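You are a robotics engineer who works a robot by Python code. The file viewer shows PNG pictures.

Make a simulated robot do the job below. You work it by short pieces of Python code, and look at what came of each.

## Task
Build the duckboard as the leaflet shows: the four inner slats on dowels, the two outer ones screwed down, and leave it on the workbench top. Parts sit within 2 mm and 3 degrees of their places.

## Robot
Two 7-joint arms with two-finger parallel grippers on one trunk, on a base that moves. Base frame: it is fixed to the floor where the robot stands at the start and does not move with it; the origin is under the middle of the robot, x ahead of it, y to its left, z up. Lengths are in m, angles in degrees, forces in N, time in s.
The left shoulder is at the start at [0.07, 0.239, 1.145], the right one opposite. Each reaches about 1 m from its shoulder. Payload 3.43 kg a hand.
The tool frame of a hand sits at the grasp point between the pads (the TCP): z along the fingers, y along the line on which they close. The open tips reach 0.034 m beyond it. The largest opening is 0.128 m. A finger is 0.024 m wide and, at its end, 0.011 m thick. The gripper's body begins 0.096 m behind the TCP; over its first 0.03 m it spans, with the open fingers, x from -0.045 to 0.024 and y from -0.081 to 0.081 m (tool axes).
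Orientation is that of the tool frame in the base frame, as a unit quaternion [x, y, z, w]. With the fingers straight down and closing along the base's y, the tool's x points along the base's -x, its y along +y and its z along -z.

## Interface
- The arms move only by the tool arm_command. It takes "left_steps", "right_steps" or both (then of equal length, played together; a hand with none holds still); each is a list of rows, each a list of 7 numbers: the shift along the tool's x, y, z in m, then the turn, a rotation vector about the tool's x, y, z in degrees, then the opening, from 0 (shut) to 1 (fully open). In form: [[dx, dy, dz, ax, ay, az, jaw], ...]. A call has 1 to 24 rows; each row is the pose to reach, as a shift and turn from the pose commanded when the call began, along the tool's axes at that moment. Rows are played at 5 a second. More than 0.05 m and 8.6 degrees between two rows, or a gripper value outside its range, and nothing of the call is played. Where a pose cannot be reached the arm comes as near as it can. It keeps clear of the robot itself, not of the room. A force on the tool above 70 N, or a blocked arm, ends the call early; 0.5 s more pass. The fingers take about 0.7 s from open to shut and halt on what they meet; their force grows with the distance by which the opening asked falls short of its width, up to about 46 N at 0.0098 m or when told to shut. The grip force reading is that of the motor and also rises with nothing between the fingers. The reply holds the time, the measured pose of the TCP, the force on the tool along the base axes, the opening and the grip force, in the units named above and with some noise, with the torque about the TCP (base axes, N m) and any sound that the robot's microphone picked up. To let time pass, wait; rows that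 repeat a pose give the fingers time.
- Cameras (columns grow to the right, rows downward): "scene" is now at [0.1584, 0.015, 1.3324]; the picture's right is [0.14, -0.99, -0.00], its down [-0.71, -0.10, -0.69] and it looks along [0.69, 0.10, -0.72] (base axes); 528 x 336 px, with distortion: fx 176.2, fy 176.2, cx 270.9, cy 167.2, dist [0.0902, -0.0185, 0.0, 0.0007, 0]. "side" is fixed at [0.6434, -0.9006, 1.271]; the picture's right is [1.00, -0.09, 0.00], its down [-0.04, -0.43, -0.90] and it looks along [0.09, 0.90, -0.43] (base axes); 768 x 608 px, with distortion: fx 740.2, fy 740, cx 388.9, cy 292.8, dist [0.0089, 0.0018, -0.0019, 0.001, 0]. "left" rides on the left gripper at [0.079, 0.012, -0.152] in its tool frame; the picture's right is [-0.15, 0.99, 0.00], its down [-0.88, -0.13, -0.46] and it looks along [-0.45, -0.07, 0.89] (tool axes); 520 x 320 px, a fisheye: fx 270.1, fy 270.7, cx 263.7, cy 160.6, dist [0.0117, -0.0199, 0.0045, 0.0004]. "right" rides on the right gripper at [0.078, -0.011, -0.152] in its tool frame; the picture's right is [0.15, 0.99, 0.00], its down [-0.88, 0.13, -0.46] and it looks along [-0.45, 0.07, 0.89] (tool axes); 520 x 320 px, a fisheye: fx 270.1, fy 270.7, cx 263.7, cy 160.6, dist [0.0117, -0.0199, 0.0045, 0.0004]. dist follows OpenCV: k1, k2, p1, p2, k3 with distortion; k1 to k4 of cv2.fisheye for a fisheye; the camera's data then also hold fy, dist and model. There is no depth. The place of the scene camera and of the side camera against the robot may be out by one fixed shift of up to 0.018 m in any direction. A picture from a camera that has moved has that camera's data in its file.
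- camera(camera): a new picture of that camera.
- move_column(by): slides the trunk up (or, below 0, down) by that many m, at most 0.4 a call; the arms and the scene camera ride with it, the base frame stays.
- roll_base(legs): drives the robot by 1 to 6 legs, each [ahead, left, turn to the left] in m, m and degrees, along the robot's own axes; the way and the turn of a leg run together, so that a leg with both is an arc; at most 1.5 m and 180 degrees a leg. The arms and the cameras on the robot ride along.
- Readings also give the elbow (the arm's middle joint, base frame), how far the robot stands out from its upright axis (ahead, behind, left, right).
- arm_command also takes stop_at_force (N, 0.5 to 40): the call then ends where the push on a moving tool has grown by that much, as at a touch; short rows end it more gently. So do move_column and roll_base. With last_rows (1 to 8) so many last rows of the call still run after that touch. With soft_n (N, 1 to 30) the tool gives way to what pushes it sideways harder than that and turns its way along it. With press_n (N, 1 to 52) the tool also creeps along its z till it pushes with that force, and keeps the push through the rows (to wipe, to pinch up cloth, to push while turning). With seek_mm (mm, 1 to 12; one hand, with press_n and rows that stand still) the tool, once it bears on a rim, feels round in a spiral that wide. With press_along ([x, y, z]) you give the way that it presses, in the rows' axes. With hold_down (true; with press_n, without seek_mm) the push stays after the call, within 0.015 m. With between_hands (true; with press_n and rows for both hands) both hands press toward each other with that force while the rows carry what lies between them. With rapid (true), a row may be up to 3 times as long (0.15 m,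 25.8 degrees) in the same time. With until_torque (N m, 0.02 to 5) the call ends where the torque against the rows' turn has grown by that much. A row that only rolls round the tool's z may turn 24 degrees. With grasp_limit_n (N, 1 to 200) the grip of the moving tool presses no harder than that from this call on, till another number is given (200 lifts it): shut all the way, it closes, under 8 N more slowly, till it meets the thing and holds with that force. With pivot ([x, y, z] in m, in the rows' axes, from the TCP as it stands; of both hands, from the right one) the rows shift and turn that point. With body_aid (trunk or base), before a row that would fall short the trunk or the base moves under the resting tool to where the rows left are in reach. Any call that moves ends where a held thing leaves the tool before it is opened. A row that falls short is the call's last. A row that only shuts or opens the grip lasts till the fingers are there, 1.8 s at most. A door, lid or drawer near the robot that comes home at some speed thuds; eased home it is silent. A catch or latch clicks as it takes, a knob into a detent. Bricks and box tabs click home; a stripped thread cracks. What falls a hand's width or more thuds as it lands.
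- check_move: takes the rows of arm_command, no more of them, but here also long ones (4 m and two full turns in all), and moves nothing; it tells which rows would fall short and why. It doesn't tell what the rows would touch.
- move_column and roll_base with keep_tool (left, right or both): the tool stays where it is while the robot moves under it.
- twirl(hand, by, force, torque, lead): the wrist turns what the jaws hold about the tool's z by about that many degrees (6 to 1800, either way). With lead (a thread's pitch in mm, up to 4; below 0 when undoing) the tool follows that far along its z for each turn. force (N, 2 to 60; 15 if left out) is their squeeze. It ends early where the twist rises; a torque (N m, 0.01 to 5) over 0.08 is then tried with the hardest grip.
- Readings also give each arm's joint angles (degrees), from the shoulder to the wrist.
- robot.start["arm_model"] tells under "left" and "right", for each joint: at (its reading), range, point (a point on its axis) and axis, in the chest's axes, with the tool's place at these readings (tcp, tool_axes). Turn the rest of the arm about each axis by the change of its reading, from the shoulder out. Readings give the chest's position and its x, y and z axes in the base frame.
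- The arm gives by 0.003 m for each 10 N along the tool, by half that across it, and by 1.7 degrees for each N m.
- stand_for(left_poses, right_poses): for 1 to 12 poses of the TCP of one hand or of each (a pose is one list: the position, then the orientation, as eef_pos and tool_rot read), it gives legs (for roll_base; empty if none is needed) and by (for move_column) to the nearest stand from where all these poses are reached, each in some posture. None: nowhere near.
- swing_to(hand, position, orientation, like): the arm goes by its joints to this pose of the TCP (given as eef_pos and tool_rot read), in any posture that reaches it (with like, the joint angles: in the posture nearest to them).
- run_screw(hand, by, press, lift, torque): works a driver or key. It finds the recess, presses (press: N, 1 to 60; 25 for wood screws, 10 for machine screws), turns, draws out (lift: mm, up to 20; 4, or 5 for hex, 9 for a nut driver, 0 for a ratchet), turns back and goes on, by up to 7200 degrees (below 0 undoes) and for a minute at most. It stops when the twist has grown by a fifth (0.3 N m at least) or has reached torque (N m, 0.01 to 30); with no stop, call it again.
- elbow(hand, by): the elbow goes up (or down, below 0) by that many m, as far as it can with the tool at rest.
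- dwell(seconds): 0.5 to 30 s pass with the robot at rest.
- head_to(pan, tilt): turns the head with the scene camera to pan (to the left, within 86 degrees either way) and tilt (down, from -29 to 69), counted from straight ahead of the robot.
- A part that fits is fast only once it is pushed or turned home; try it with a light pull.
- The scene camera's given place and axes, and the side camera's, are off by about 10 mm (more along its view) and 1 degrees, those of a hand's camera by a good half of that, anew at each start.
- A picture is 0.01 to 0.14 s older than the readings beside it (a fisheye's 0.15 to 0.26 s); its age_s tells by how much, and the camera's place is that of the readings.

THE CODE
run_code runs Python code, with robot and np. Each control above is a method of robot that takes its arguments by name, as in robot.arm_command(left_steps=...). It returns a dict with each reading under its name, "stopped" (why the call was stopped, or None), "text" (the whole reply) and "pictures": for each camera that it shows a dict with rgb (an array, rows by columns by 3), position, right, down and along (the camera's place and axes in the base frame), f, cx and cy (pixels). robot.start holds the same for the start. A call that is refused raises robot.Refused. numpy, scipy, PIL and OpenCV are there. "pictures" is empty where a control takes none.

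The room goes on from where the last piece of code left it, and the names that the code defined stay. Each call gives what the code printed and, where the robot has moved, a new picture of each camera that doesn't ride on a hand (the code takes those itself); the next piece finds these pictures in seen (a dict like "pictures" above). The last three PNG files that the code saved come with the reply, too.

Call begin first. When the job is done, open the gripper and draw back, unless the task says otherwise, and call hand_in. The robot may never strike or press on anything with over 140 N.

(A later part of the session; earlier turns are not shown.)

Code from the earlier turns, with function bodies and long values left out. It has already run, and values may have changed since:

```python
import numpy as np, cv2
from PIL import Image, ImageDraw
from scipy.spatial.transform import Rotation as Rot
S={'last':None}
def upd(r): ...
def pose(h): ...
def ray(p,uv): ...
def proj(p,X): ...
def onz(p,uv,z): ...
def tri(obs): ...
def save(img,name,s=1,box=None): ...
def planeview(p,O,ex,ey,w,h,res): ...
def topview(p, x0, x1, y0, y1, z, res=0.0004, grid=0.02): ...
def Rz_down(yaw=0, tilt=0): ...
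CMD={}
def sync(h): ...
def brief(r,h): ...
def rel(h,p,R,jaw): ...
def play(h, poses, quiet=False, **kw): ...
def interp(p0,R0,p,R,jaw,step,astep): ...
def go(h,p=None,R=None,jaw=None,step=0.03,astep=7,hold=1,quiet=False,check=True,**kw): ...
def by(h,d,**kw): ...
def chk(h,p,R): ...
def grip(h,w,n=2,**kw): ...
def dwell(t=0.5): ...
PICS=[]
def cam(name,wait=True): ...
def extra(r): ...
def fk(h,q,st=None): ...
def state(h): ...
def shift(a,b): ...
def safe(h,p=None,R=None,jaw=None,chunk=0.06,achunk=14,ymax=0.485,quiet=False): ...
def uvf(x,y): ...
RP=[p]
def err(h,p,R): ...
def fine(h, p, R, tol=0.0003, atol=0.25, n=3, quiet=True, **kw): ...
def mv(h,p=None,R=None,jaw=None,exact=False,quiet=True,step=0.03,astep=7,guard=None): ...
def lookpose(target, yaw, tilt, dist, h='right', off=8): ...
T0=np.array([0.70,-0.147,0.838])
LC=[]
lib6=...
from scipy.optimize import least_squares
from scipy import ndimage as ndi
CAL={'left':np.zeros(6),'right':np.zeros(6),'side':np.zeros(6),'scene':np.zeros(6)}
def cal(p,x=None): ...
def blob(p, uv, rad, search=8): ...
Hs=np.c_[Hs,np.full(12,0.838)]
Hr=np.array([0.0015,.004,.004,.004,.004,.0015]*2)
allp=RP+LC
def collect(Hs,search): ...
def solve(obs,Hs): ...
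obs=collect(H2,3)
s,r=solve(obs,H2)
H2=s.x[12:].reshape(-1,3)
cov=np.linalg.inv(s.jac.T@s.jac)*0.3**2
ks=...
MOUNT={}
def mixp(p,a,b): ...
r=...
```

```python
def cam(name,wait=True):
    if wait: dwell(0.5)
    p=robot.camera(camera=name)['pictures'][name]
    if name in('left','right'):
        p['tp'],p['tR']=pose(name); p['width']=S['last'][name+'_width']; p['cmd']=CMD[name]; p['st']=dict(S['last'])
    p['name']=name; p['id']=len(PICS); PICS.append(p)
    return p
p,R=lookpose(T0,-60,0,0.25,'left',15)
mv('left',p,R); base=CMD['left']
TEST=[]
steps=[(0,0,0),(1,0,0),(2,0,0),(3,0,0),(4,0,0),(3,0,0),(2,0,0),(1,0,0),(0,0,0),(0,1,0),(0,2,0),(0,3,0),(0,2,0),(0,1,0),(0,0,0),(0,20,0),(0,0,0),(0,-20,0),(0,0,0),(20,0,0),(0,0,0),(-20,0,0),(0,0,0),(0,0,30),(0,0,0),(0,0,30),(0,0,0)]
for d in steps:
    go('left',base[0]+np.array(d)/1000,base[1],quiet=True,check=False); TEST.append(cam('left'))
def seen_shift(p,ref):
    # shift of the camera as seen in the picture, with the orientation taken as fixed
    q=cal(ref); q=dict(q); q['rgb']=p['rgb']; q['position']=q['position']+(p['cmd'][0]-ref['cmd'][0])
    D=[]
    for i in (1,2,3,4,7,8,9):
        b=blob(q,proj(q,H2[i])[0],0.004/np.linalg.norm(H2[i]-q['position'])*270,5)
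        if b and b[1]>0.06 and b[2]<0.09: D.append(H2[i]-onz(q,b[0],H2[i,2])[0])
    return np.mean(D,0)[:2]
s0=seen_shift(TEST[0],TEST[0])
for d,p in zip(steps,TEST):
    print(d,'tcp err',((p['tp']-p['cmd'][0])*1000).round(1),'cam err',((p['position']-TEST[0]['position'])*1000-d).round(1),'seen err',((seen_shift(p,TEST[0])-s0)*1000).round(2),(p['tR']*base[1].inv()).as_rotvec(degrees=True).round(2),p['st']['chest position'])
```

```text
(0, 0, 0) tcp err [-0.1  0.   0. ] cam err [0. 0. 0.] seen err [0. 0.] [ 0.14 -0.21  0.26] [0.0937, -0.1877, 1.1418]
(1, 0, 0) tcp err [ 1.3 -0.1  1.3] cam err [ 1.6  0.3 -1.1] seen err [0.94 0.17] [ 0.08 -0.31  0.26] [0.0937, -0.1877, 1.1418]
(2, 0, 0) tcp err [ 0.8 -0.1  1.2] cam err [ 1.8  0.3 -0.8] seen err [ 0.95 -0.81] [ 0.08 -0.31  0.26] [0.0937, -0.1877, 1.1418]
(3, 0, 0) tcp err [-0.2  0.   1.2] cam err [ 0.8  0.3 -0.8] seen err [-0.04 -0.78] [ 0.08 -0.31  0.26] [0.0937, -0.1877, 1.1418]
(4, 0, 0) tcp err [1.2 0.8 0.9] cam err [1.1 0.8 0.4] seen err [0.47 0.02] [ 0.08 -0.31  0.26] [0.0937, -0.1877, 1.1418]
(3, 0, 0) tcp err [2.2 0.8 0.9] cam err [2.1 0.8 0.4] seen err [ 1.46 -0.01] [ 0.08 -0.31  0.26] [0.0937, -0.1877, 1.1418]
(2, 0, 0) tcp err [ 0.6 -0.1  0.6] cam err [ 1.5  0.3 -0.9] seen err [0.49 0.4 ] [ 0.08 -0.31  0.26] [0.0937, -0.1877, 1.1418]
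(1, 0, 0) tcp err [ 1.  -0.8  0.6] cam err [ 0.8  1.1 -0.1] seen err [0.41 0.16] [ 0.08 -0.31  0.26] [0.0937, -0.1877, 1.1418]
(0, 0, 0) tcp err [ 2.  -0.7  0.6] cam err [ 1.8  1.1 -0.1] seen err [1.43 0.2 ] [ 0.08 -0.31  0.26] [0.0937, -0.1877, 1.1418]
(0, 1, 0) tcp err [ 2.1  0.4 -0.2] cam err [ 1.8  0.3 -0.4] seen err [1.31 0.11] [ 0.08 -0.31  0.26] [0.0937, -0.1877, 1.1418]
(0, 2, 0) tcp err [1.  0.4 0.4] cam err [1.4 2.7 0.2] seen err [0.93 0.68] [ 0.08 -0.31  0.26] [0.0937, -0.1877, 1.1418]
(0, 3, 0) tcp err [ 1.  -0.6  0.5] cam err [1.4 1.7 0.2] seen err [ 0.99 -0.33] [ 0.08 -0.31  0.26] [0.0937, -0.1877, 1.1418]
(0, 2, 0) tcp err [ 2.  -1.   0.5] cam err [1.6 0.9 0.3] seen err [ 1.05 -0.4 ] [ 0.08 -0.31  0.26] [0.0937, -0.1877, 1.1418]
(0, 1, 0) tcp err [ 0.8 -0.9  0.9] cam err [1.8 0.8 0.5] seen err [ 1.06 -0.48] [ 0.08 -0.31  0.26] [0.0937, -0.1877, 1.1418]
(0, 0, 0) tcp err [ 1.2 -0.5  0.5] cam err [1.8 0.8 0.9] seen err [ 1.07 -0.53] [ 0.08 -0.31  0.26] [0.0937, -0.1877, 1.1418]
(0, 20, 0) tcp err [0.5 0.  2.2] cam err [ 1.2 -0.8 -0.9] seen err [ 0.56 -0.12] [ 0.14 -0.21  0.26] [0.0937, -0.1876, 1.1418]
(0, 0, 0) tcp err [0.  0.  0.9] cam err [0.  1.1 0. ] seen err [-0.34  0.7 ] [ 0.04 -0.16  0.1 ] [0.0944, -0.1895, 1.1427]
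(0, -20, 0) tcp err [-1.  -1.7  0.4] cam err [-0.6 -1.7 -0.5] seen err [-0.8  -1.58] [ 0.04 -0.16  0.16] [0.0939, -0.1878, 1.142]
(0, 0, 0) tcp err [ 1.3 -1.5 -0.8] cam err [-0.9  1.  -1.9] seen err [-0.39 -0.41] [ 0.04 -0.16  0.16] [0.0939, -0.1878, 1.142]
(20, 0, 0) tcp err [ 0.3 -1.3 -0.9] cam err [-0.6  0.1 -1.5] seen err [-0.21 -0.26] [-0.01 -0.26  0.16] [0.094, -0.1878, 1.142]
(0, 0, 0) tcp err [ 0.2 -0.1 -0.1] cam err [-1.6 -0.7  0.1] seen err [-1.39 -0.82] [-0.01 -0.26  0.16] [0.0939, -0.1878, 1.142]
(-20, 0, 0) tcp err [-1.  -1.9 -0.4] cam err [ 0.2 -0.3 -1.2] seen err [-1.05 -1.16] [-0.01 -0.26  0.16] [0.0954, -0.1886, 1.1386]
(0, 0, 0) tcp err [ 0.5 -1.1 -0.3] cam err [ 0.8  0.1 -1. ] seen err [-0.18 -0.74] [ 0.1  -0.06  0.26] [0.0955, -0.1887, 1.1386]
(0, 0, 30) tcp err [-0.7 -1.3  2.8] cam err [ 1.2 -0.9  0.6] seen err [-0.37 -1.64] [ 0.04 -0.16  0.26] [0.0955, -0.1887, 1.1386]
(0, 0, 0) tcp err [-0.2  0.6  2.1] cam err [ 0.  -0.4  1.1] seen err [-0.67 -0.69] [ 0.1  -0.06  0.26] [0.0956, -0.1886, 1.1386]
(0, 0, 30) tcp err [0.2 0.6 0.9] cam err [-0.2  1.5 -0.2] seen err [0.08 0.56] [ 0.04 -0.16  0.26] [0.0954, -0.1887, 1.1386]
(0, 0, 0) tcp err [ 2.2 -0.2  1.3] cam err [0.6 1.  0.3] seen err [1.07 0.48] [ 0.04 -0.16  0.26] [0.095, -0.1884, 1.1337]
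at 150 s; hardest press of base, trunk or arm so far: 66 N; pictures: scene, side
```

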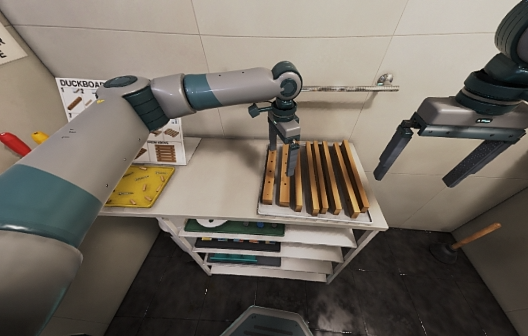

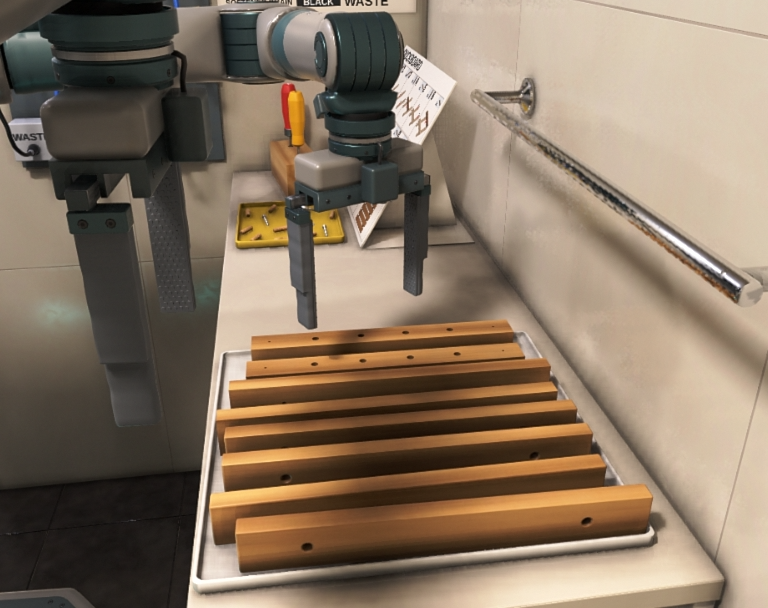

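```python
lib7=r'''
def avgpose(p):
    t,Rm=MOUNT[p['name']]
    R0=Rot.from_matrix(np.array([p['right'],p['down'],p['along']]).T)*Rm.inv()
    R=Rot.concatenate([R0,p['tR']]).mean()
    pos=((p['position']-R.apply(t))+p['tp'])/2
    return pos,R
def camat(p,pos,R,x=None):
    # calibrated hand camera for this tool pose
    t,Rm=MOUNT[p['name']]; x=CAL[p['name']] if x is None else x
    M=(R*Rm).as_matrix(); q=dict(p)
    q['position']=pos+R.apply(t)+M@x[:3]
    q['right'],q['down'],q['along']=(M@Rot.from_rotvec(x[3:6]).as_matrix()).T
    q['P']=np.array(pos); q['R']=R; q['raw']=p.get('raw',p)
    return q
def hc(p): 
    p=p.get('raw',p); return camat(p,*avgpose(p))
def toolcam(p): return camat(p,np.zeros(3),Rot.identity())
'''
open('lib7.py','w').write(lib7); exec(lib7)
MOUNT['left']=(np.array([0.079,0.012,-0.152]),MOUNT['left'][1]); MOUNT['right']=(np.array([0.078,-0.011,-0.152]),MOUNT['right'][1])
AP=[avgpose(p) for p in allp]; n=len(allp)
def holes(g):
    X=[]
    for b in range(2):
        c=g[2+3*b:5+3*b]; d=np.array([np.cos(c[2]),np.sin(c[2])])
        for i in range(6): X.append(np.r_[c[:2]+d*g[1]*(i-2.5),g[0]])
    return np.array(X)
def res(x):
    X=holes(x[12:20]); D=x[20:].reshape(n,6)
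    qs=[camat(p,AP[k][0]+D[k,:3],Rot.from_rotvec(D[k,3:])*AP[k][1],x[:6] if p['name']=='left' else x[6:12]) for k,p in enumerate(allp)]
    out=[]
    for k in range(n):
        ob=[o for o in obs if o[0]==k]
        out.append(((proj(qs[k],X[[o[1] for o in ob]])-np.array([o[2] for o in ob]))/0.2).ravel())
    return np.concatenate(out+[(D[:,:3]/0.0005).ravel(),(D[:,3:]/np.radians(0.1)).ravel()])
x0=np.r_[CAL['left'],CAL['right'],0.838,0.054,0.722,-0.125,0.03,0.72,-0.183,0.03,np.zeros(6*n)]
s=least_squares(res,x0,loss='soft_l1',f_scale=1.5,x_scale=0.001)
print(s.x[:6],s.x[6:12],s.x[12:20]); print('rms px',np.sqrt((s.fun[:2*len(obs)]**2).mean())*0.2)
cov=np.linalg.inv(s.jac.T@s.jac); print(np.sqrt(np.diag(cov))[:20]*1000)
D=s.x[20:].reshape(n,6); print(D[:,:3].std(0)*1000,np.degrees(D[:,3:].std(0)))
CAL['left']=s.x[:6].copy(); CAL['right']=s.x[6:12].copy(); G0=s.x[12:20].copy(); H3=holes(G0)
def mark(q,pts,s=4,box=None,col=(0,255,0),img=None):
    im=Image.fromarray(q['rgb'] if img is None else img); box=box or (0,0,im.width,im.height)
    im=im.crop(box).resize(((box[2]-box[0])*s,(box[3]-box[1])*s),Image.BICUBIC); d=ImageDraw.Draw(im)
    for uv in proj(q,pts):
        x,y=(uv[0]-box[0]+.5)*s-.5,(uv[1]-box[1]+.5)*s-.5; d.ellipse([x-2,y-2,x+2,y+2],fill=col)
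    return np.array(im)
rows=[]
for p in (PICS[0],RP[4]):
    w=p['width']/2
    pts=[[sx*0.012,sy*(w+t),z] for sx in(-1,1) for sy in(-1,1) for t in(0,0.011) for z in(0.034,0.02,0)]
    rows.append(mark(toolcam(p),pts,5,(130,85,410,205)))
save(np.vstack(rows),'a.png')
```

```text
[-0.0014  0.0089 -0.0074 -0.0041  0.0011 -0.0014] [-0.0055 -0.0024  0.011  -0.001  -0.0014  0.0049] [ 0.8384  0.0535  0.722  -0.1251  0.0389  0.7203 -0.1828  0.0391]
rms px 0.12524411920499018
[0.4994 0.5597 1.0233 1.2147 1.9674 2.5687 0.4872 0.5157 1.0082 1.0727 1.9047 2.5417 0.6795 0.1744 0.2093 0.2134 2.933  0.2166 0.2176 2.9258]
[0.4463 0.3319 0.3866] [0.0235 0.0467 0.0393]
at 150 s; hardest press of base, trunk or arm so far: 66 N; pictures: a.png
```

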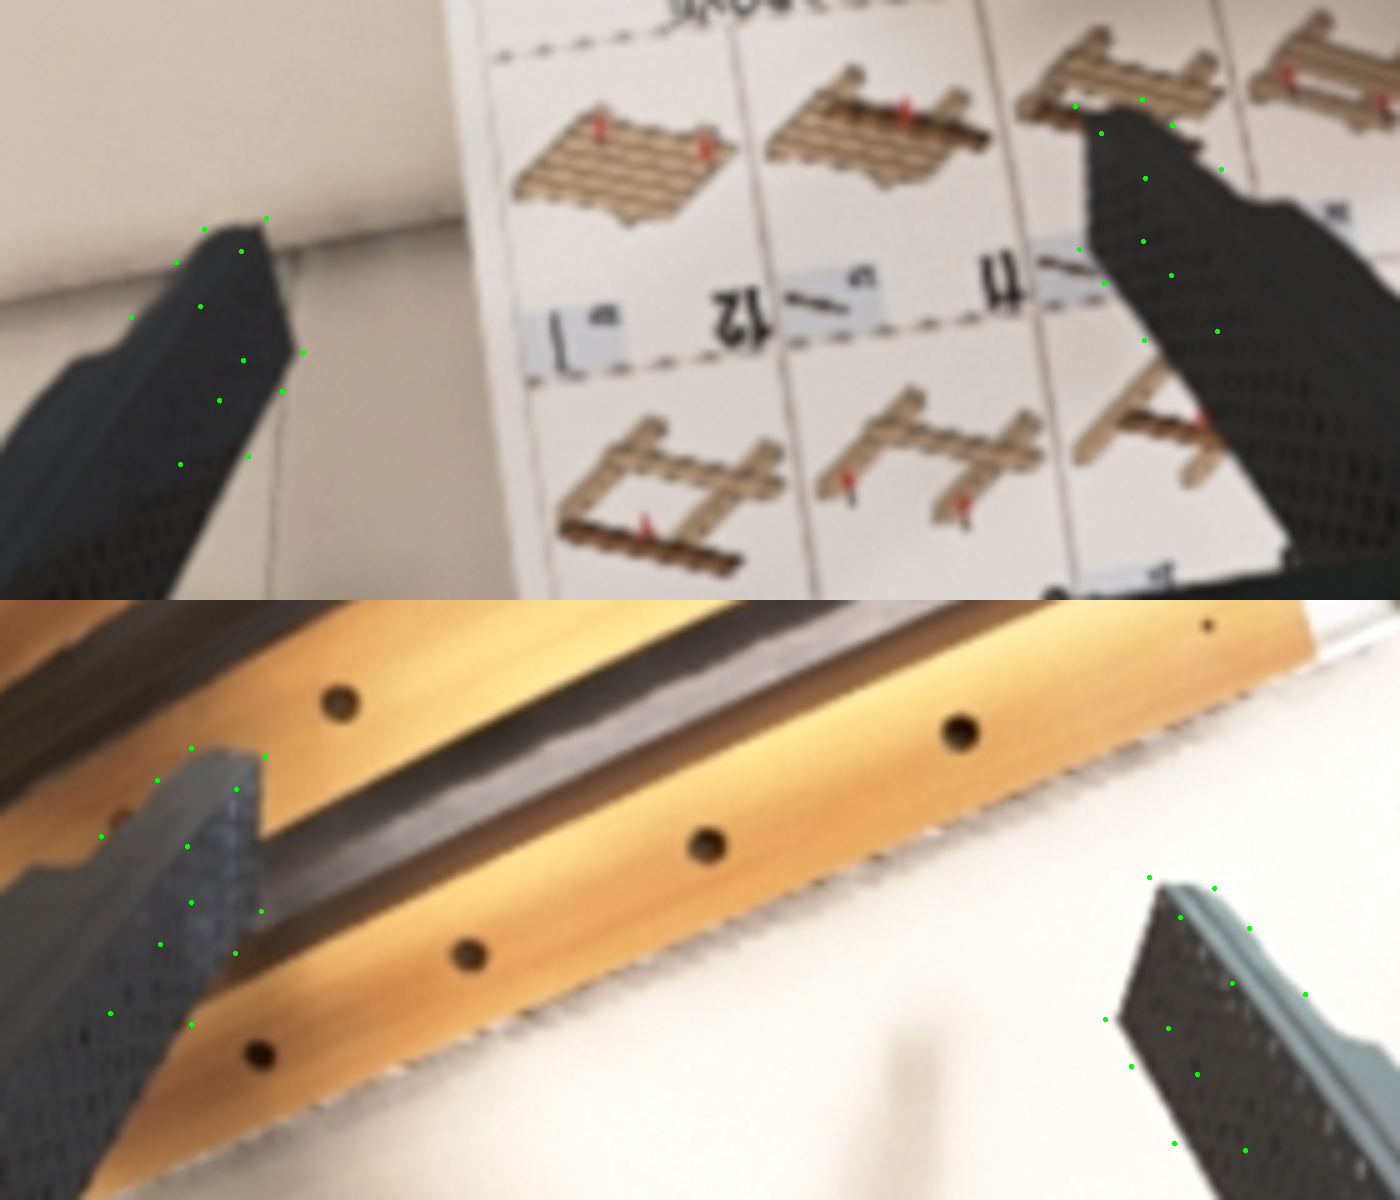

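```python
def mv(h,p=None,R=None,jaw=None,quiet=True,step=0.03,astep=7,guard=None):
    p0,R0=CMD[h]; p=p0 if p is None else np.array(p,float); R=R0 if R is None else R
    if guard is None: guard=(h=='left' and (S['last']['left_elbow'][1]>0.40 or p[1]>0.15))
    if guard: safe(h,p,R,jaw,quiet=True)
    else:
        r=go(h,p,R,jaw,quiet=True,step=step,astep=astep)
        if r['stopped']: brief(r,h); raise RuntimeError('stopped')
    # learn a little of the standing error
    e,a=err(h,p,R); CMD[h]=(p-0.3*e,Rot.from_rotvec(-0.3*a,degrees=True)*R)
    if not quiet or np.linalg.norm(e)>0.004: print(h,pose(h)[0],'err',e,a); state(h)
SL=[]
mv('left',[0.66,-0.2,0.96],Rz_down(-86,0)); SL.append(cam('left'))
mv('left',[0.66,-0.28,0.96],Rz_down(-86,0)); SL.append(cam('left'))
mv('left',[0.62,0.10,1.02],Rz_down(0,0))
mv('right',[0.66,-0.42,1.0],Rz_down(0,0))
mv('right',[0.68,-0.42,0.95],Rz_down(70,0)); SL.append(cam('right'))
mv('right',[0.68,-0.33,0.95],Rz_down(60,0)); SL.append(cam('right'))
mv('right',[0.61,-0.33,0.95],Rz_down(2,0)); SL.append(cam('right'))
mv('right',[0.73,-0.33,0.95],Rz_down(2,0)); SL.append(cam('right'))
save(np.vstack([SL[0]['rgb'],SL[1]['rgb']]),'a.png',2.3)
save(np.vstack([SL[2]['rgb'],SL[3]['rgb']]),'b.png',2.3)
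save(np.vstack([SL[4]['rgb'],SL[5]['rgb']]),'c.png',2.3)
```

```text
Traceback (most recent call last):
  File "code22", line 17, in <module>
    mv('right',[0.68,-0.42,0.95],Rz_down(70,0)); SL.append(cam('right'))
    ~~^^^^^^^^^^^^^^^^^^^^^^^^^^^^^^^^^^^^^^^^^
  File "code22", line 7, in mv
    r=go(h,p,R,jaw,quiet=True,step=step,astep=astep)
RuntimeError: reach: right hand would fall short: row 10, 11 (row 10: joint 7 at its end (1 is at the shoulder); short by 0.006 m and 8.0 degrees; another posture of the arm reaches the last pose; with body_aid the robot looks for a place from which the rows are in reach)
at 159 s; hardest press of base, trunk or arm so far: 66 N; pictures: scene, side
```

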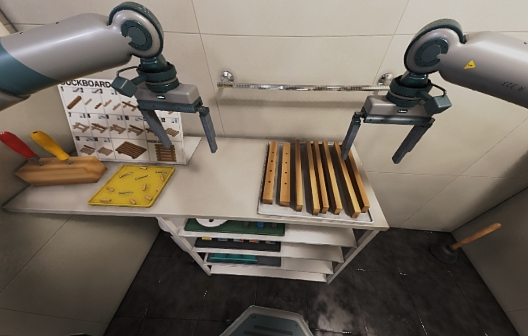

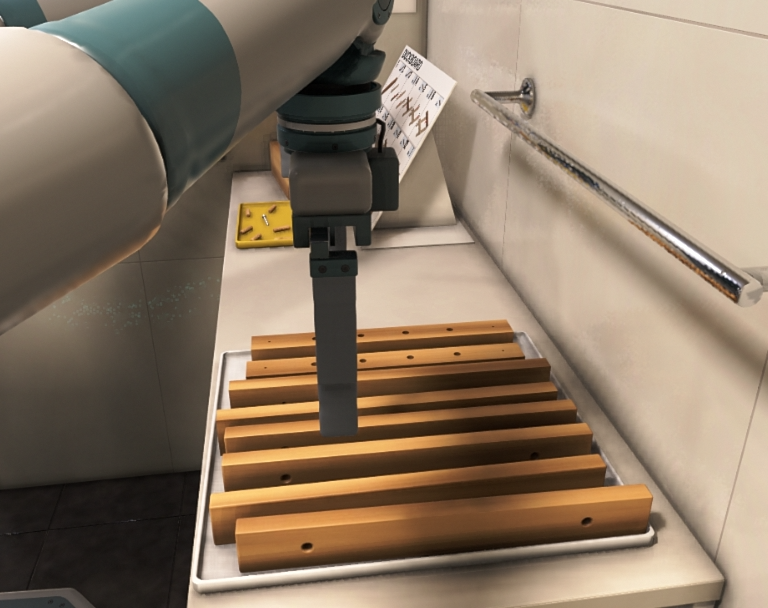

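```python
mv('right',[0.66,-0.42,0.95],Rz_down(50,0)); SL.append(cam('right'))
mv('right',[0.66,-0.33,0.95],Rz_down(50,0)); SL.append(cam('right'))
mv('right',[0.59,-0.33,0.95],Rz_down(2,0)); SL.append(cam('right'))
mv('right',[0.73,-0.33,0.95],Rz_down(2,0)); SL.append(cam('right'))
def gam(im,g=0.6): return (255*(im/255.)**g).astype(np.uint8)
save(gam(np.vstack([SL[0]['rgb'][:240],SL[1]['rgb'][:240]])),'a.png',2.6)
save(gam(np.vstack([SL[2]['rgb'][:270],SL[3]['rgb'][:270]])),'b.png',2.5)
save(gam(np.vstack([SL[4]['rgb'][:270],SL[5]['rgb'][:270]])),'c.png',2.5)
```

```text
at 169 s; hardest press of base, trunk or arm so far: 66 N; pictures: scene, side, a.png, b.png, c.png
```

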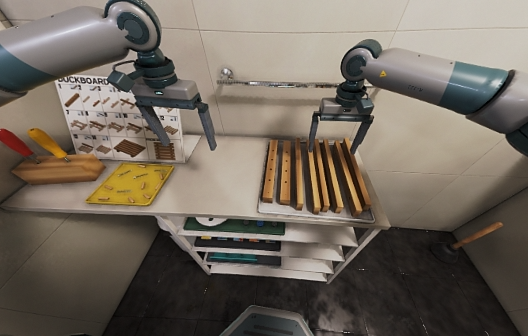

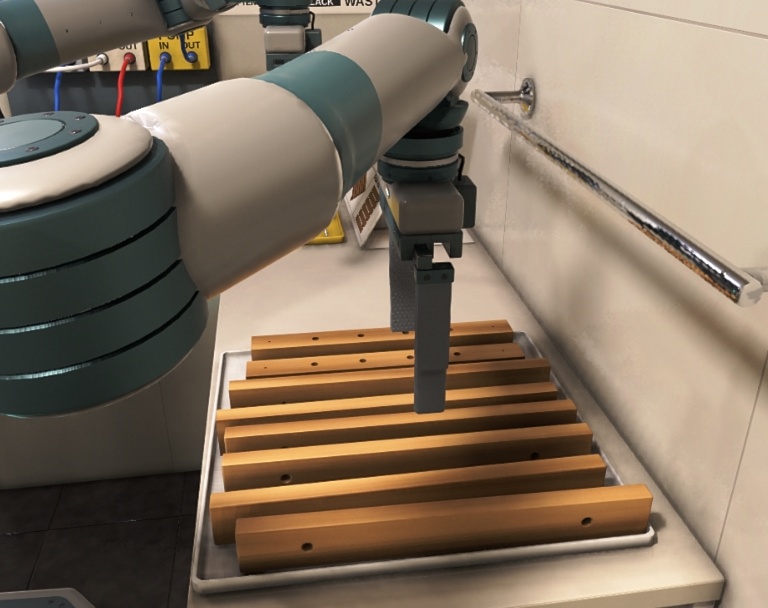

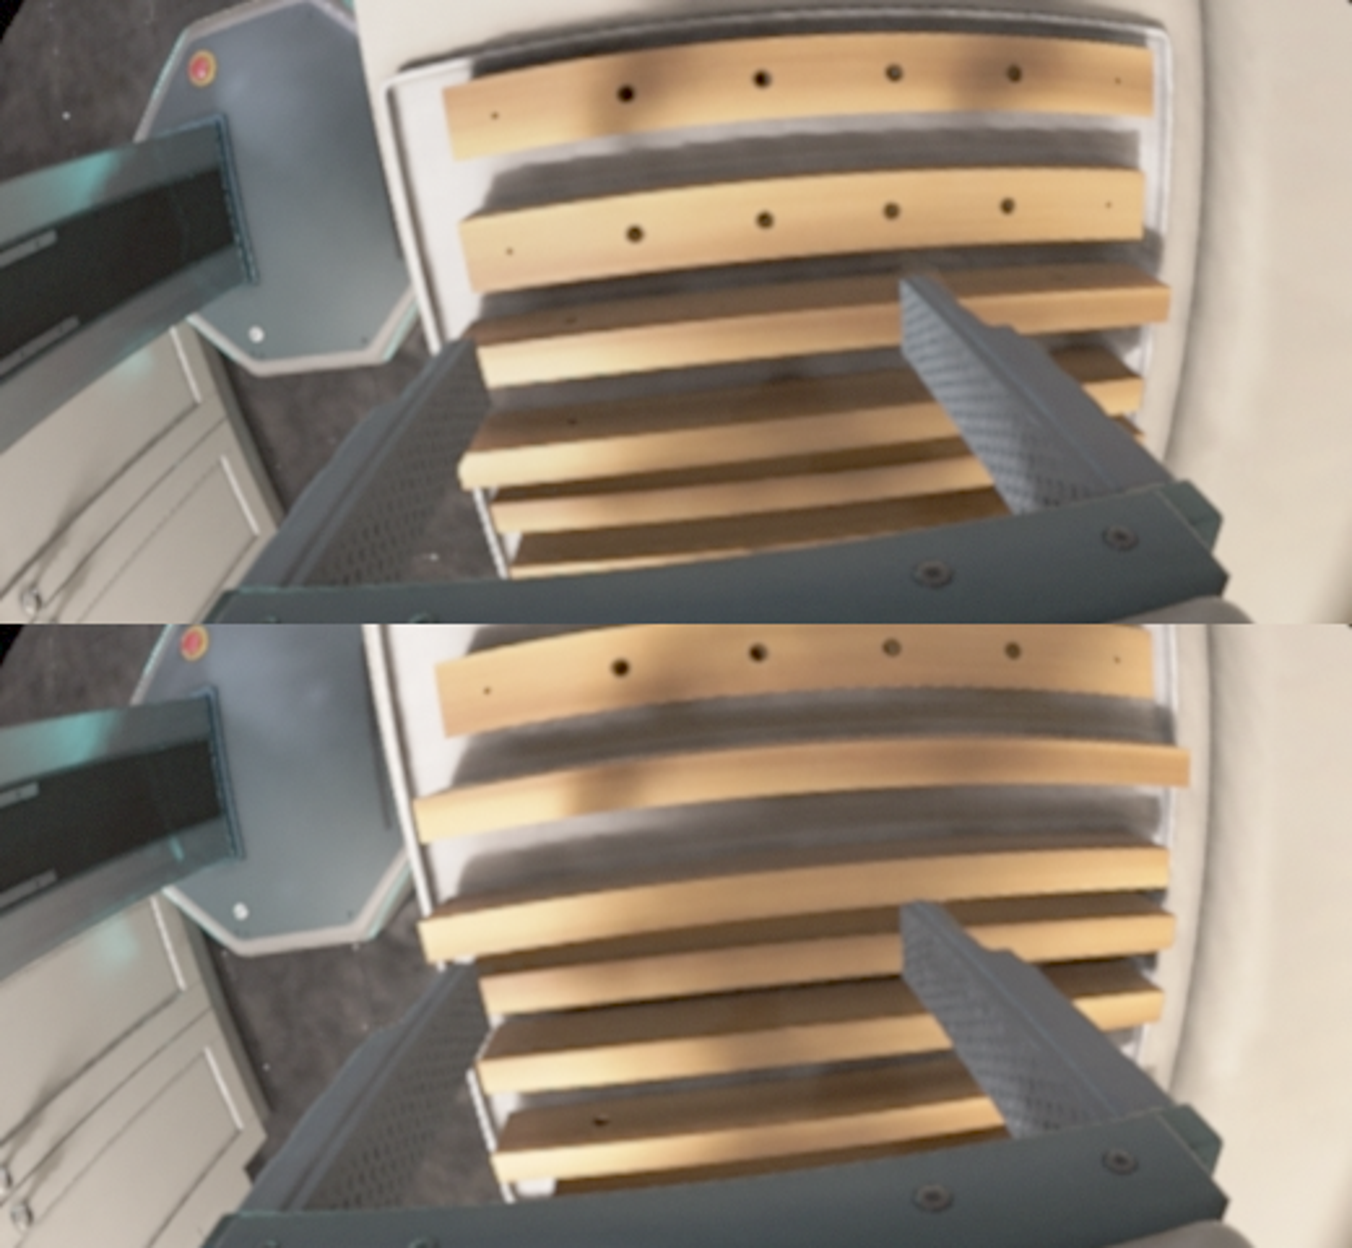

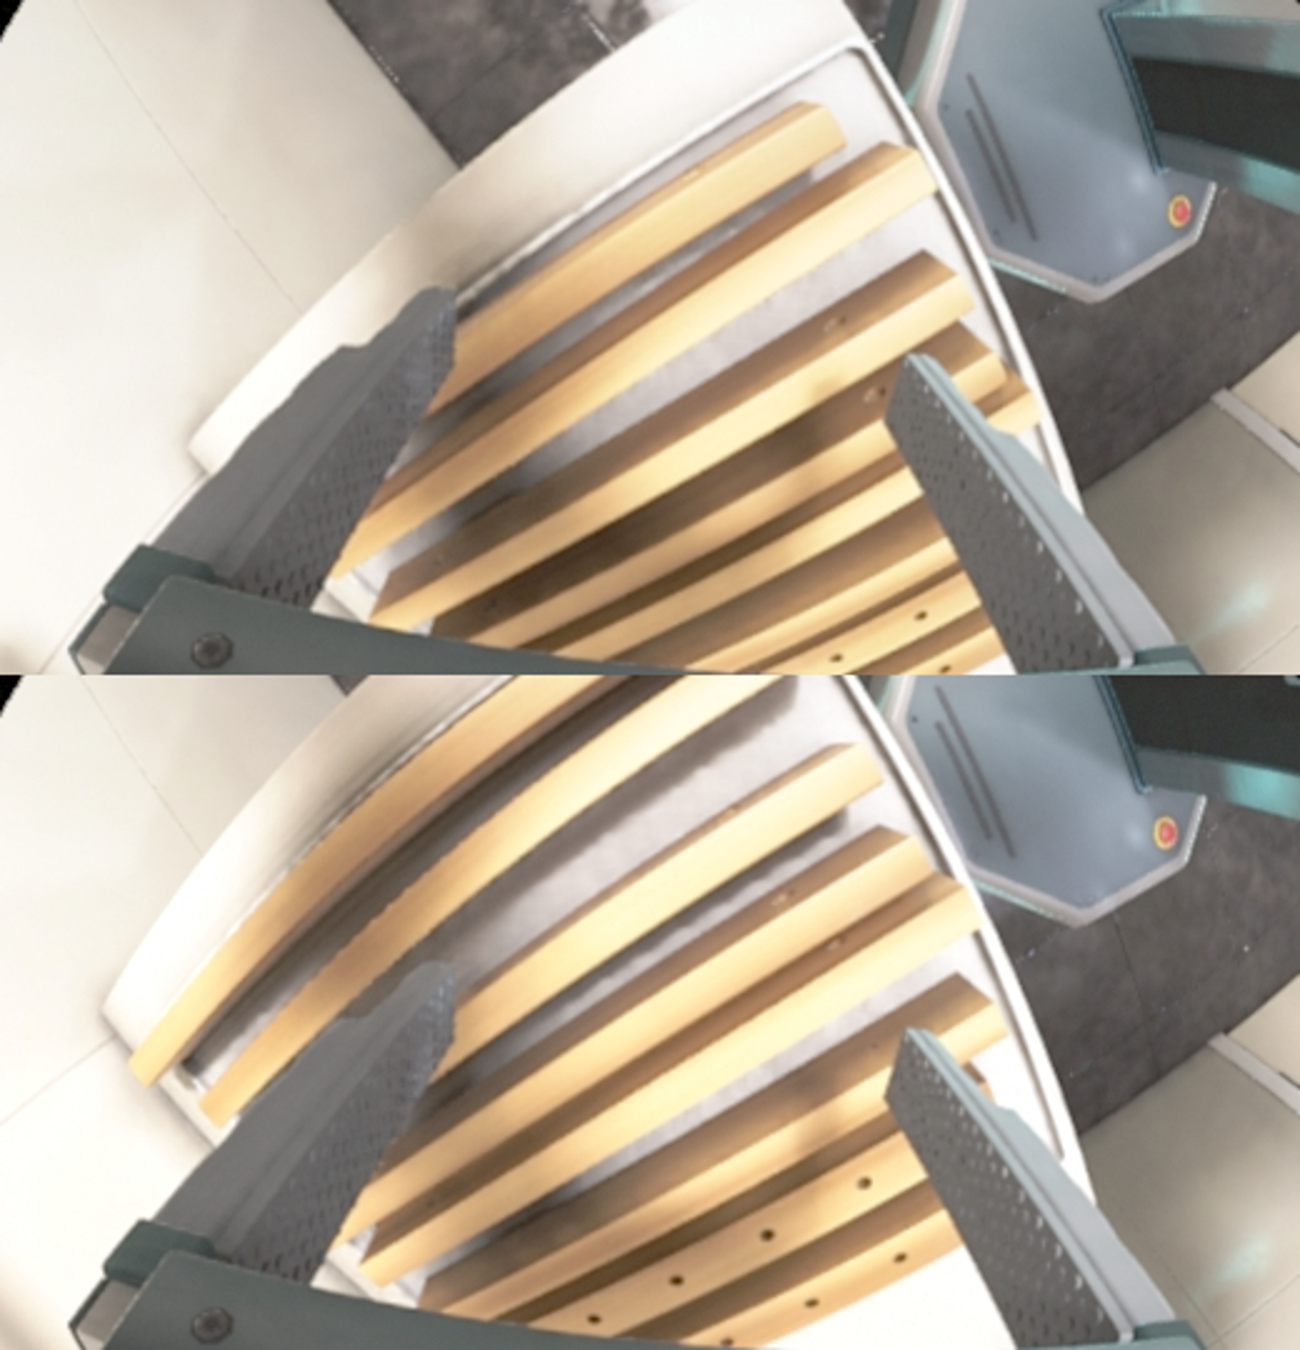

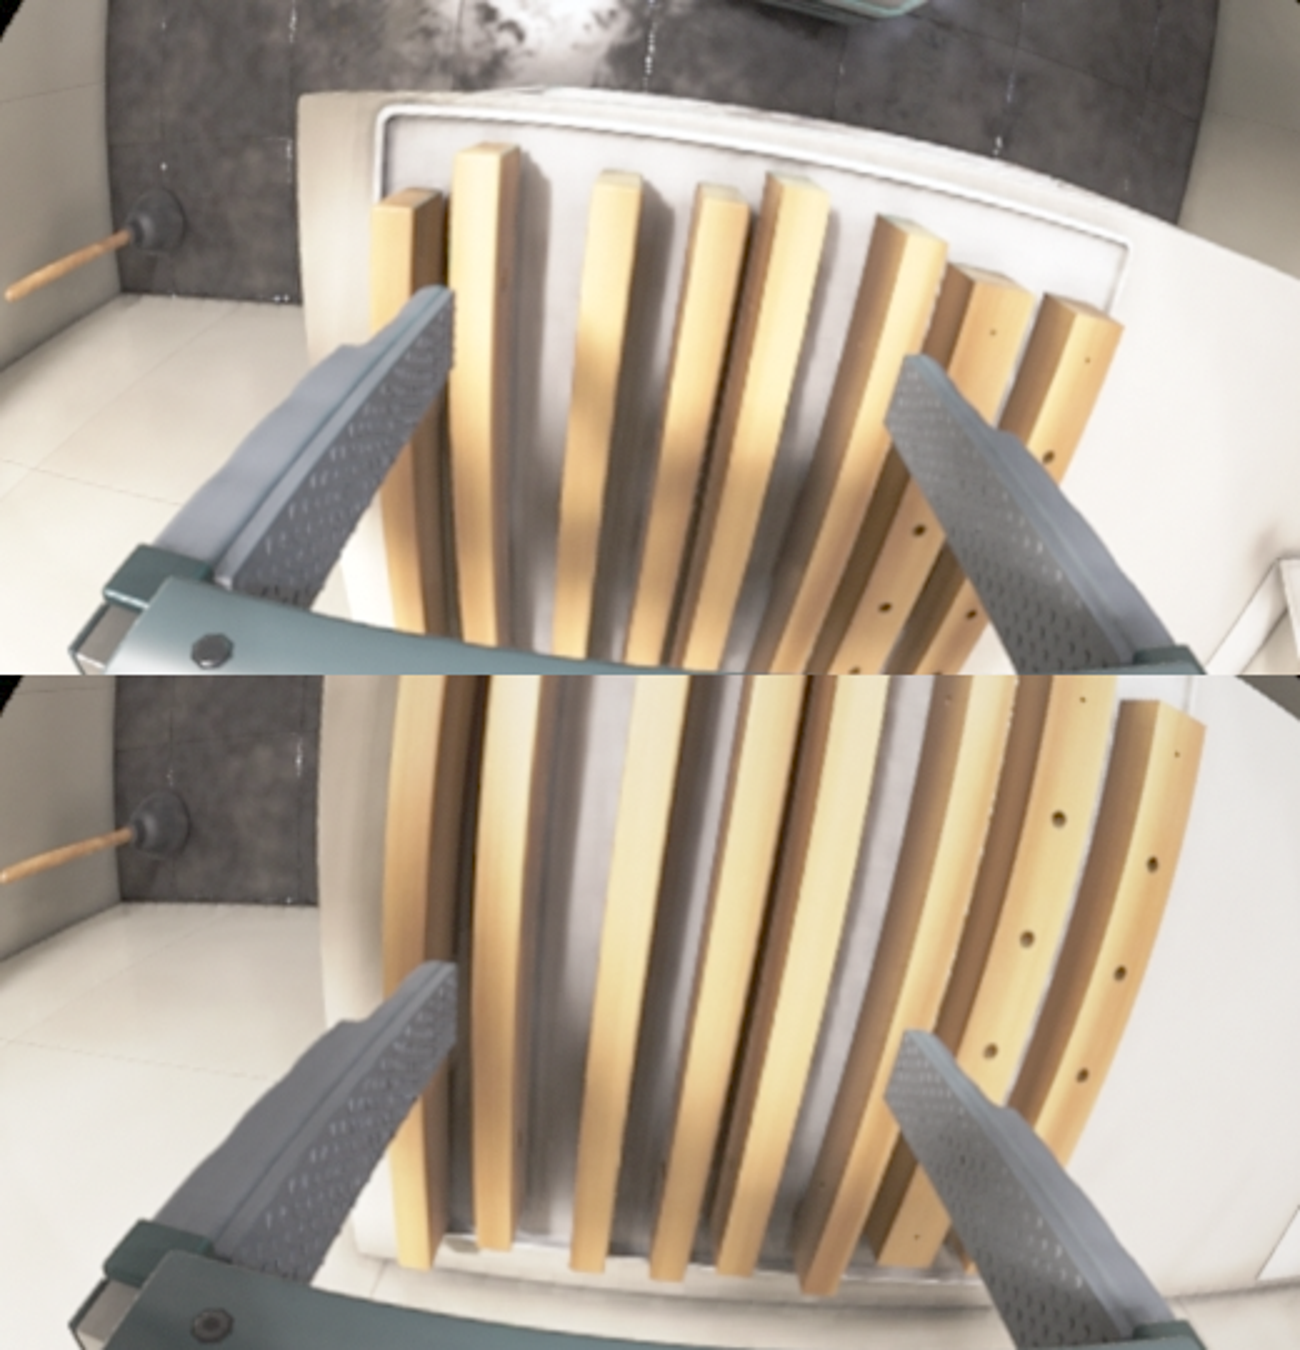

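```python
lib8=r'''
BODY={'left':np.array([(0,320),(40,320),(66,262),(70,238),(85,224),(160,220),(230,215),(340,202),(400,193),(455,181),(475,190),(475,228),(520,275),(520,320)]),
      'right':np.array([(0,320),(24,300),(24,252),(50,214),(90,218),(125,240),(200,254),(300,265),(410,266),(480,254),(505,300),(520,320)])}
def boxpts(lo,hi,n=5):
    g=[np.linspace(lo[i],hi[i],n) for i in range(3)]
    return np.stack(np.meshgrid(*g),-1).reshape(-1,3)
def gmask(p,grow=3):
    m=np.zeros(p['rgb'].shape[:2],np.uint8)
    if p['name'] not in BODY: return m
    cv2.fillPoly(m,[BODY[p['name']].astype(np.int32)],1)
    q=toolcam(p.get('raw',p)); w=p['width']/2
    for s in(-1,1):
        for z0,z1,t in((0,0.0345,0.0125),(-0.03,0.003,0.018),(-0.096,-0.03,0.021)):
            P=boxpts([-0.013,w,z0],[0.013,w+t,z1])*[1,s,1]
            cv2.fillConvexPoly(m,cv2.convexHull(proj(q,P).round().astype(np.int32)),1)
    m[:1]=1;m[:,:8]=1;m[:,-8:]=1
    return cv2.dilate(m,np.ones((2*grow+1,2*grow+1),np.uint8))
def samp(img,uv):
    sh=uv.shape[:-1]; u=uv.reshape(-1,2)
    out=np.stack([ndi.map_coordinates(img[...,c],[u[:,1],u[:,0]],order=1,mode='nearest') for c in range(img.shape[2])],-1)
    return out.reshape(sh+(img.shape[2],))
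def findedges(q,segs,search,mask=None,ds=0.006,minstr=4,feat=None):
    img=q['rgb'].astype(float) if feat is None else feat(q['rgb'])
    mask=gmask(q) if mask is None else mask; out=[]
    H,W=mask.shape
    for si,sg in enumerate(segs):
        if sg is None: continue
        A,B=sg[:2]; L=np.linalg.norm(B-A); n=max(4,int(L/ds)); mg=min(0.25,0.004/L)
        ts=np.linspace(mg,1-mg,n); P=A+(B-A)*ts[:,None]
        uv=proj(q,P); tg=proj(q,P+(B-A)/L*1e-4)-uv; tg/=np.linalg.norm(tg,axis=1,keepdims=True); nm=np.c_[-tg[:,1],tg[:,0]]
        off=np.arange(-search-2,search+2.01,0.25); al=np.array([-1.5,-0.5,0.5,1.5])
        G=uv[:,None,None,:]+nm[:,None,None,:]*off[None,:,None,None]+tg[:,None,None,:]*al[None,None,:,None]
        prof=samp(img,G).mean(2); gr=np.linalg.norm(ndi.gaussian_filter1d(prof,2.4,axis=1,order=1,mode='nearest'),axis=2)*4
        for k in range(n):
            u,v=uv[k].round().astype(int)
            if u<2 or v<2 or u>=W-2 or v>=H-2 or mask[v,u]: continue
            g=gr[k]; pk=np.where((g[1:-1]>g[:-2])&(g[1:-1]>=g[2:])&(np.abs(off[1:-1])<=search))[0]+1
            if not len(pk): continue
            j=pk[(g[pk]*np.exp(-0.5*(off[pk]/(0.8*search))**2)).argmax()]
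            if g[j]<minstr: continue
            d=off[j]+0.25*0.5*(g[j-1]-g[j+1])/(g[j-1]-2*g[j]+g[j+1]-1e-9)
            out.append((si,ts[k],*(uv[k]+nm[k]*d),*nm[k],min(1,g[j]/15)*np.sqrt(sg[2] if len(sg)>2 else 1)))
    return np.array(out).reshape(-1,7)
def edgeres(q,segs,E):
    if not len(E): return np.zeros(0)
    A=np.array([s[0] if s is not None else np.zeros(3) for s in segs]); B=np.array([s[1] if s is not None else np.zeros(3) for s in segs]); i=E[:,0].astype(int)
    P=A[i]+(B[i]-A[i])*E[:,1:2]
    return ((proj(q,P)-E[:,2:4])*E[:,4:6]).sum(1)*E[:,6]
def edgefit(views,model,x0,sig,searches=(5,3,2,1.5),masks=None,verbose=True,**kw):
    x=np.array(x0,float); x0=x.copy(); sig=np.array(sig,float)
    masks=masks or [gmask(q) for q in views]
    for s in searches:
        Es=[findedges(q,model(x,q),s,m,**kw) for q,m in zip(views,masks)]
        f=lambda x: np.concatenate([edgeres(q,model(x,q),E)/0.5 for q,E in zip(views,Es)]+[(x-x0)/sig])
        r=least_squares(f,x,loss='cauchy',f_scale=1.5,x_scale=sig); x=r.x
    ne=sum(len(E) for E in Es); sd=np.sqrt(np.diag(np.linalg.pinv(r.jac.T@r.jac)))
    if verbose: print('edgefit n',ne,'med px %.2f'%(np.median(np.abs(r.fun[:ne]))*0.5))
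    return x,sd,Es
def rect(c,R,L,W,wend=4):
    # outline of a face: centre c, x along the length, y across
    P=[c+R.apply([sx*L/2,sy*W/2,0]) for sx,sy in((-1,-1),(1,-1),(1,1),(-1,1))]
    return [(P[0],P[1]),(P[1],P[2],wend),(P[2],P[3]),(P[3],P[0],wend)]
def Rz(a): return Rot.from_euler('z',a,degrees=True)
def draw(q,segs=(),pts=(),s=3,box=None,E=None,g=0.75):
    im=Image.fromarray((255*(q['rgb']/255.)**g).astype(np.uint8)); box=box or (0,0,im.width,im.height); box=[int(b) for b in box]
    im=im.crop(box).resize((int((box[2]-box[0])*s),int((box[3]-box[1])*s)),Image.BICUBIC); d=ImageDraw.Draw(im)
    T=lambda uv:((uv[0]-box[0]+.5)*s-.5,(uv[1]-box[1]+.5)*s-.5)
    for sg in segs:
        if sg is None: continue
        d.line([T(u) for u in proj(q,sg[0]+(sg[1]-sg[0])*np.linspace(0,1,20)[:,None])],fill=(0,255,0),width=1)
    if len(pts):
        for u in proj(q,pts):
            x,y=T(u); d.ellipse([x-1.5,y-1.5,x+1.5,y+1.5],fill=(0,255,255))
    if E is not None:
        for e in E:
            x,y=T(e[2:4]); d.ellipse([x-1,y-1,x+1,y+1],fill=(255,0,0))
    return np.array(im)
'''
open('lib8.py','w').write(lib8); exec(lib8)
save(np.hstack([topview(hc(p),0.52,0.92,-0.48,-0.09,0.85,0.0005) for p in (RP[0],SL[1])]),'a.png')
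views=[hc(p) for p in RP+LC+SL]
for b in range(2):
    c=G0[2+3*b:5+3*b]
    model=lambda x,q: rect(np.array([x[0],x[1],x[3]]),Rz(x[2]),x[4],x[5])
    x,sd_,Es=edgefit(views,model,[c[0],c[1],np.degrees(c[2]),0.8384,0.308,0.032],[.005,.005,2,.003,.01,.005]); print(x,sd_)
```

```text
edgefit n 2488 med px 0.32
[ 0.7221 -0.1251  2.2142  0.8382  0.3094  0.0323] [0.0001 0.     0.0119 0.     0.0001 0.    ]
edgefit n 2555 med px 0.28
[ 0.7205 -0.1827  2.2282  0.8384  0.3094  0.0324] [0.0001 0.     0.0115 0.     0.0001 0.    ]
at 169 s; hardest press of base, trunk or arm so far: 66 N; pictures: a.png
```

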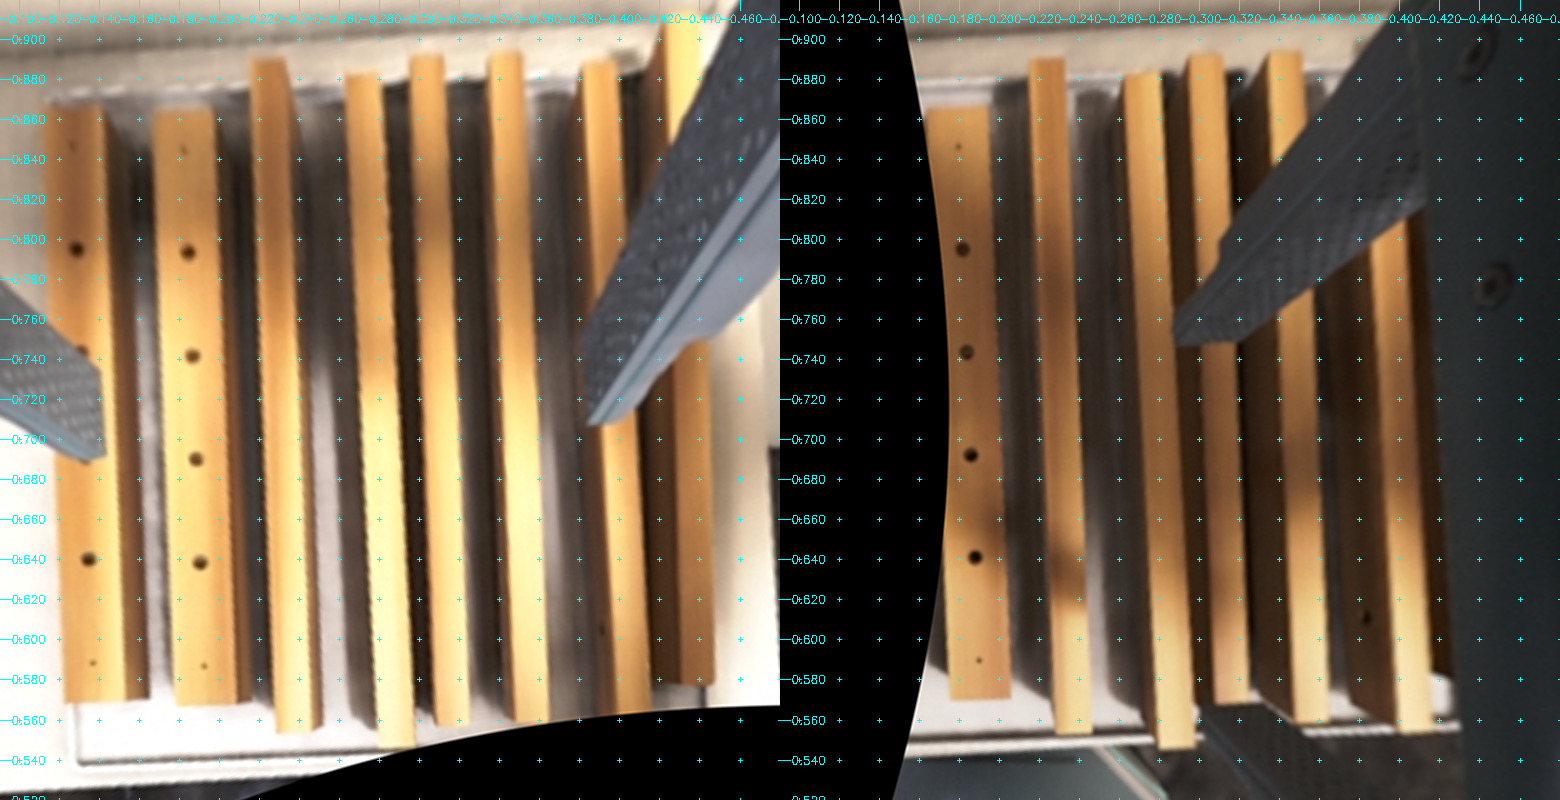

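```python
init=[(0.722,-0.231,2.1),(0.714,-0.280,2.7),(0.725,-0.310,2.1),(0.726,-0.349,2.1),(0.721,-0.399,2.6),(0.745,-0.434,2.0)]
SLAT=[]
for c in init:
    model=lambda x,q: rect(np.array([x[0],x[1],x[3]]),Rz(x[2]),x[4],x[5])
    vs=[q for q in views if abs(q['position'][1]-c[1])<0.24]
    x,sd_,Es=edgefit(vs,model,[c[0],c[1],c[2],0.85,0.338,0.018],[.005,.005,2,.003,.01,.005],searches=(4,3,2,1.5)); print(len(vs),x); SLAT.append(x)
segs=sum([model(x,None) for x in SLAT],[])
save(np.vstack([draw(hc(SL[4]),segs,s=3,box=(100,0,480,230)),draw(hc(SL[5]),segs,s=3,box=(100,60,480,270))]),'a.png')
# faces of the slats
rows=[]
def face(q,x,side):
    R=Rz(x[2]); O=np.array([x[0],x[1],x[3]])+R.apply([-0.18,side*0.009,0.005])
    return gam(planeview(q,O,R.apply([1,0,0]),[0,0,-1],0.36,0.055,0.0003),0.55)
rows=[face(hc(SL[0]),SLAT[0],1),face(hc(SL[3]),SLAT[0],-1),face(hc(SL[0]),SLAT[1],1),face(hc(SL[3]),SLAT[1],-1),face(hc(SL[2]),SLAT[2],-1),face(hc(SL[2]),SLAT[3],-1),face(hc(SL[1]),SLAT[4],1)]
save(np.vstack(rows),'b.png')
```

```text
edgefit n 2306 med px 0.31
28 [ 0.7223 -0.2296  2.2793  0.8485  0.339   0.0187]
edgefit n 2054 med px 0.32
29 [ 0.7148 -0.2794  2.9777  0.8483  0.3402  0.0186]
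edgefit n 1832 med px 0.29
28 [ 0.7236 -0.3099  2.2913  0.8477  0.3427  0.0175]
edgefit n 1471 med px 0.33
23 [ 0.7247 -0.3498  2.3348  0.8473  0.3441  0.0178]
edgefit n 879 med px 0.38
14 [ 0.7218 -0.3994  3.2538  0.847   0.3407  0.0175]
edgefit n 466 med px 0.28
12 [ 0.7469 -0.4363  1.4967  0.8461  0.3405  0.0171]
at 169 s; hardest press of base, trunk or arm so far: 66 N; pictures: a.png, b.png
```

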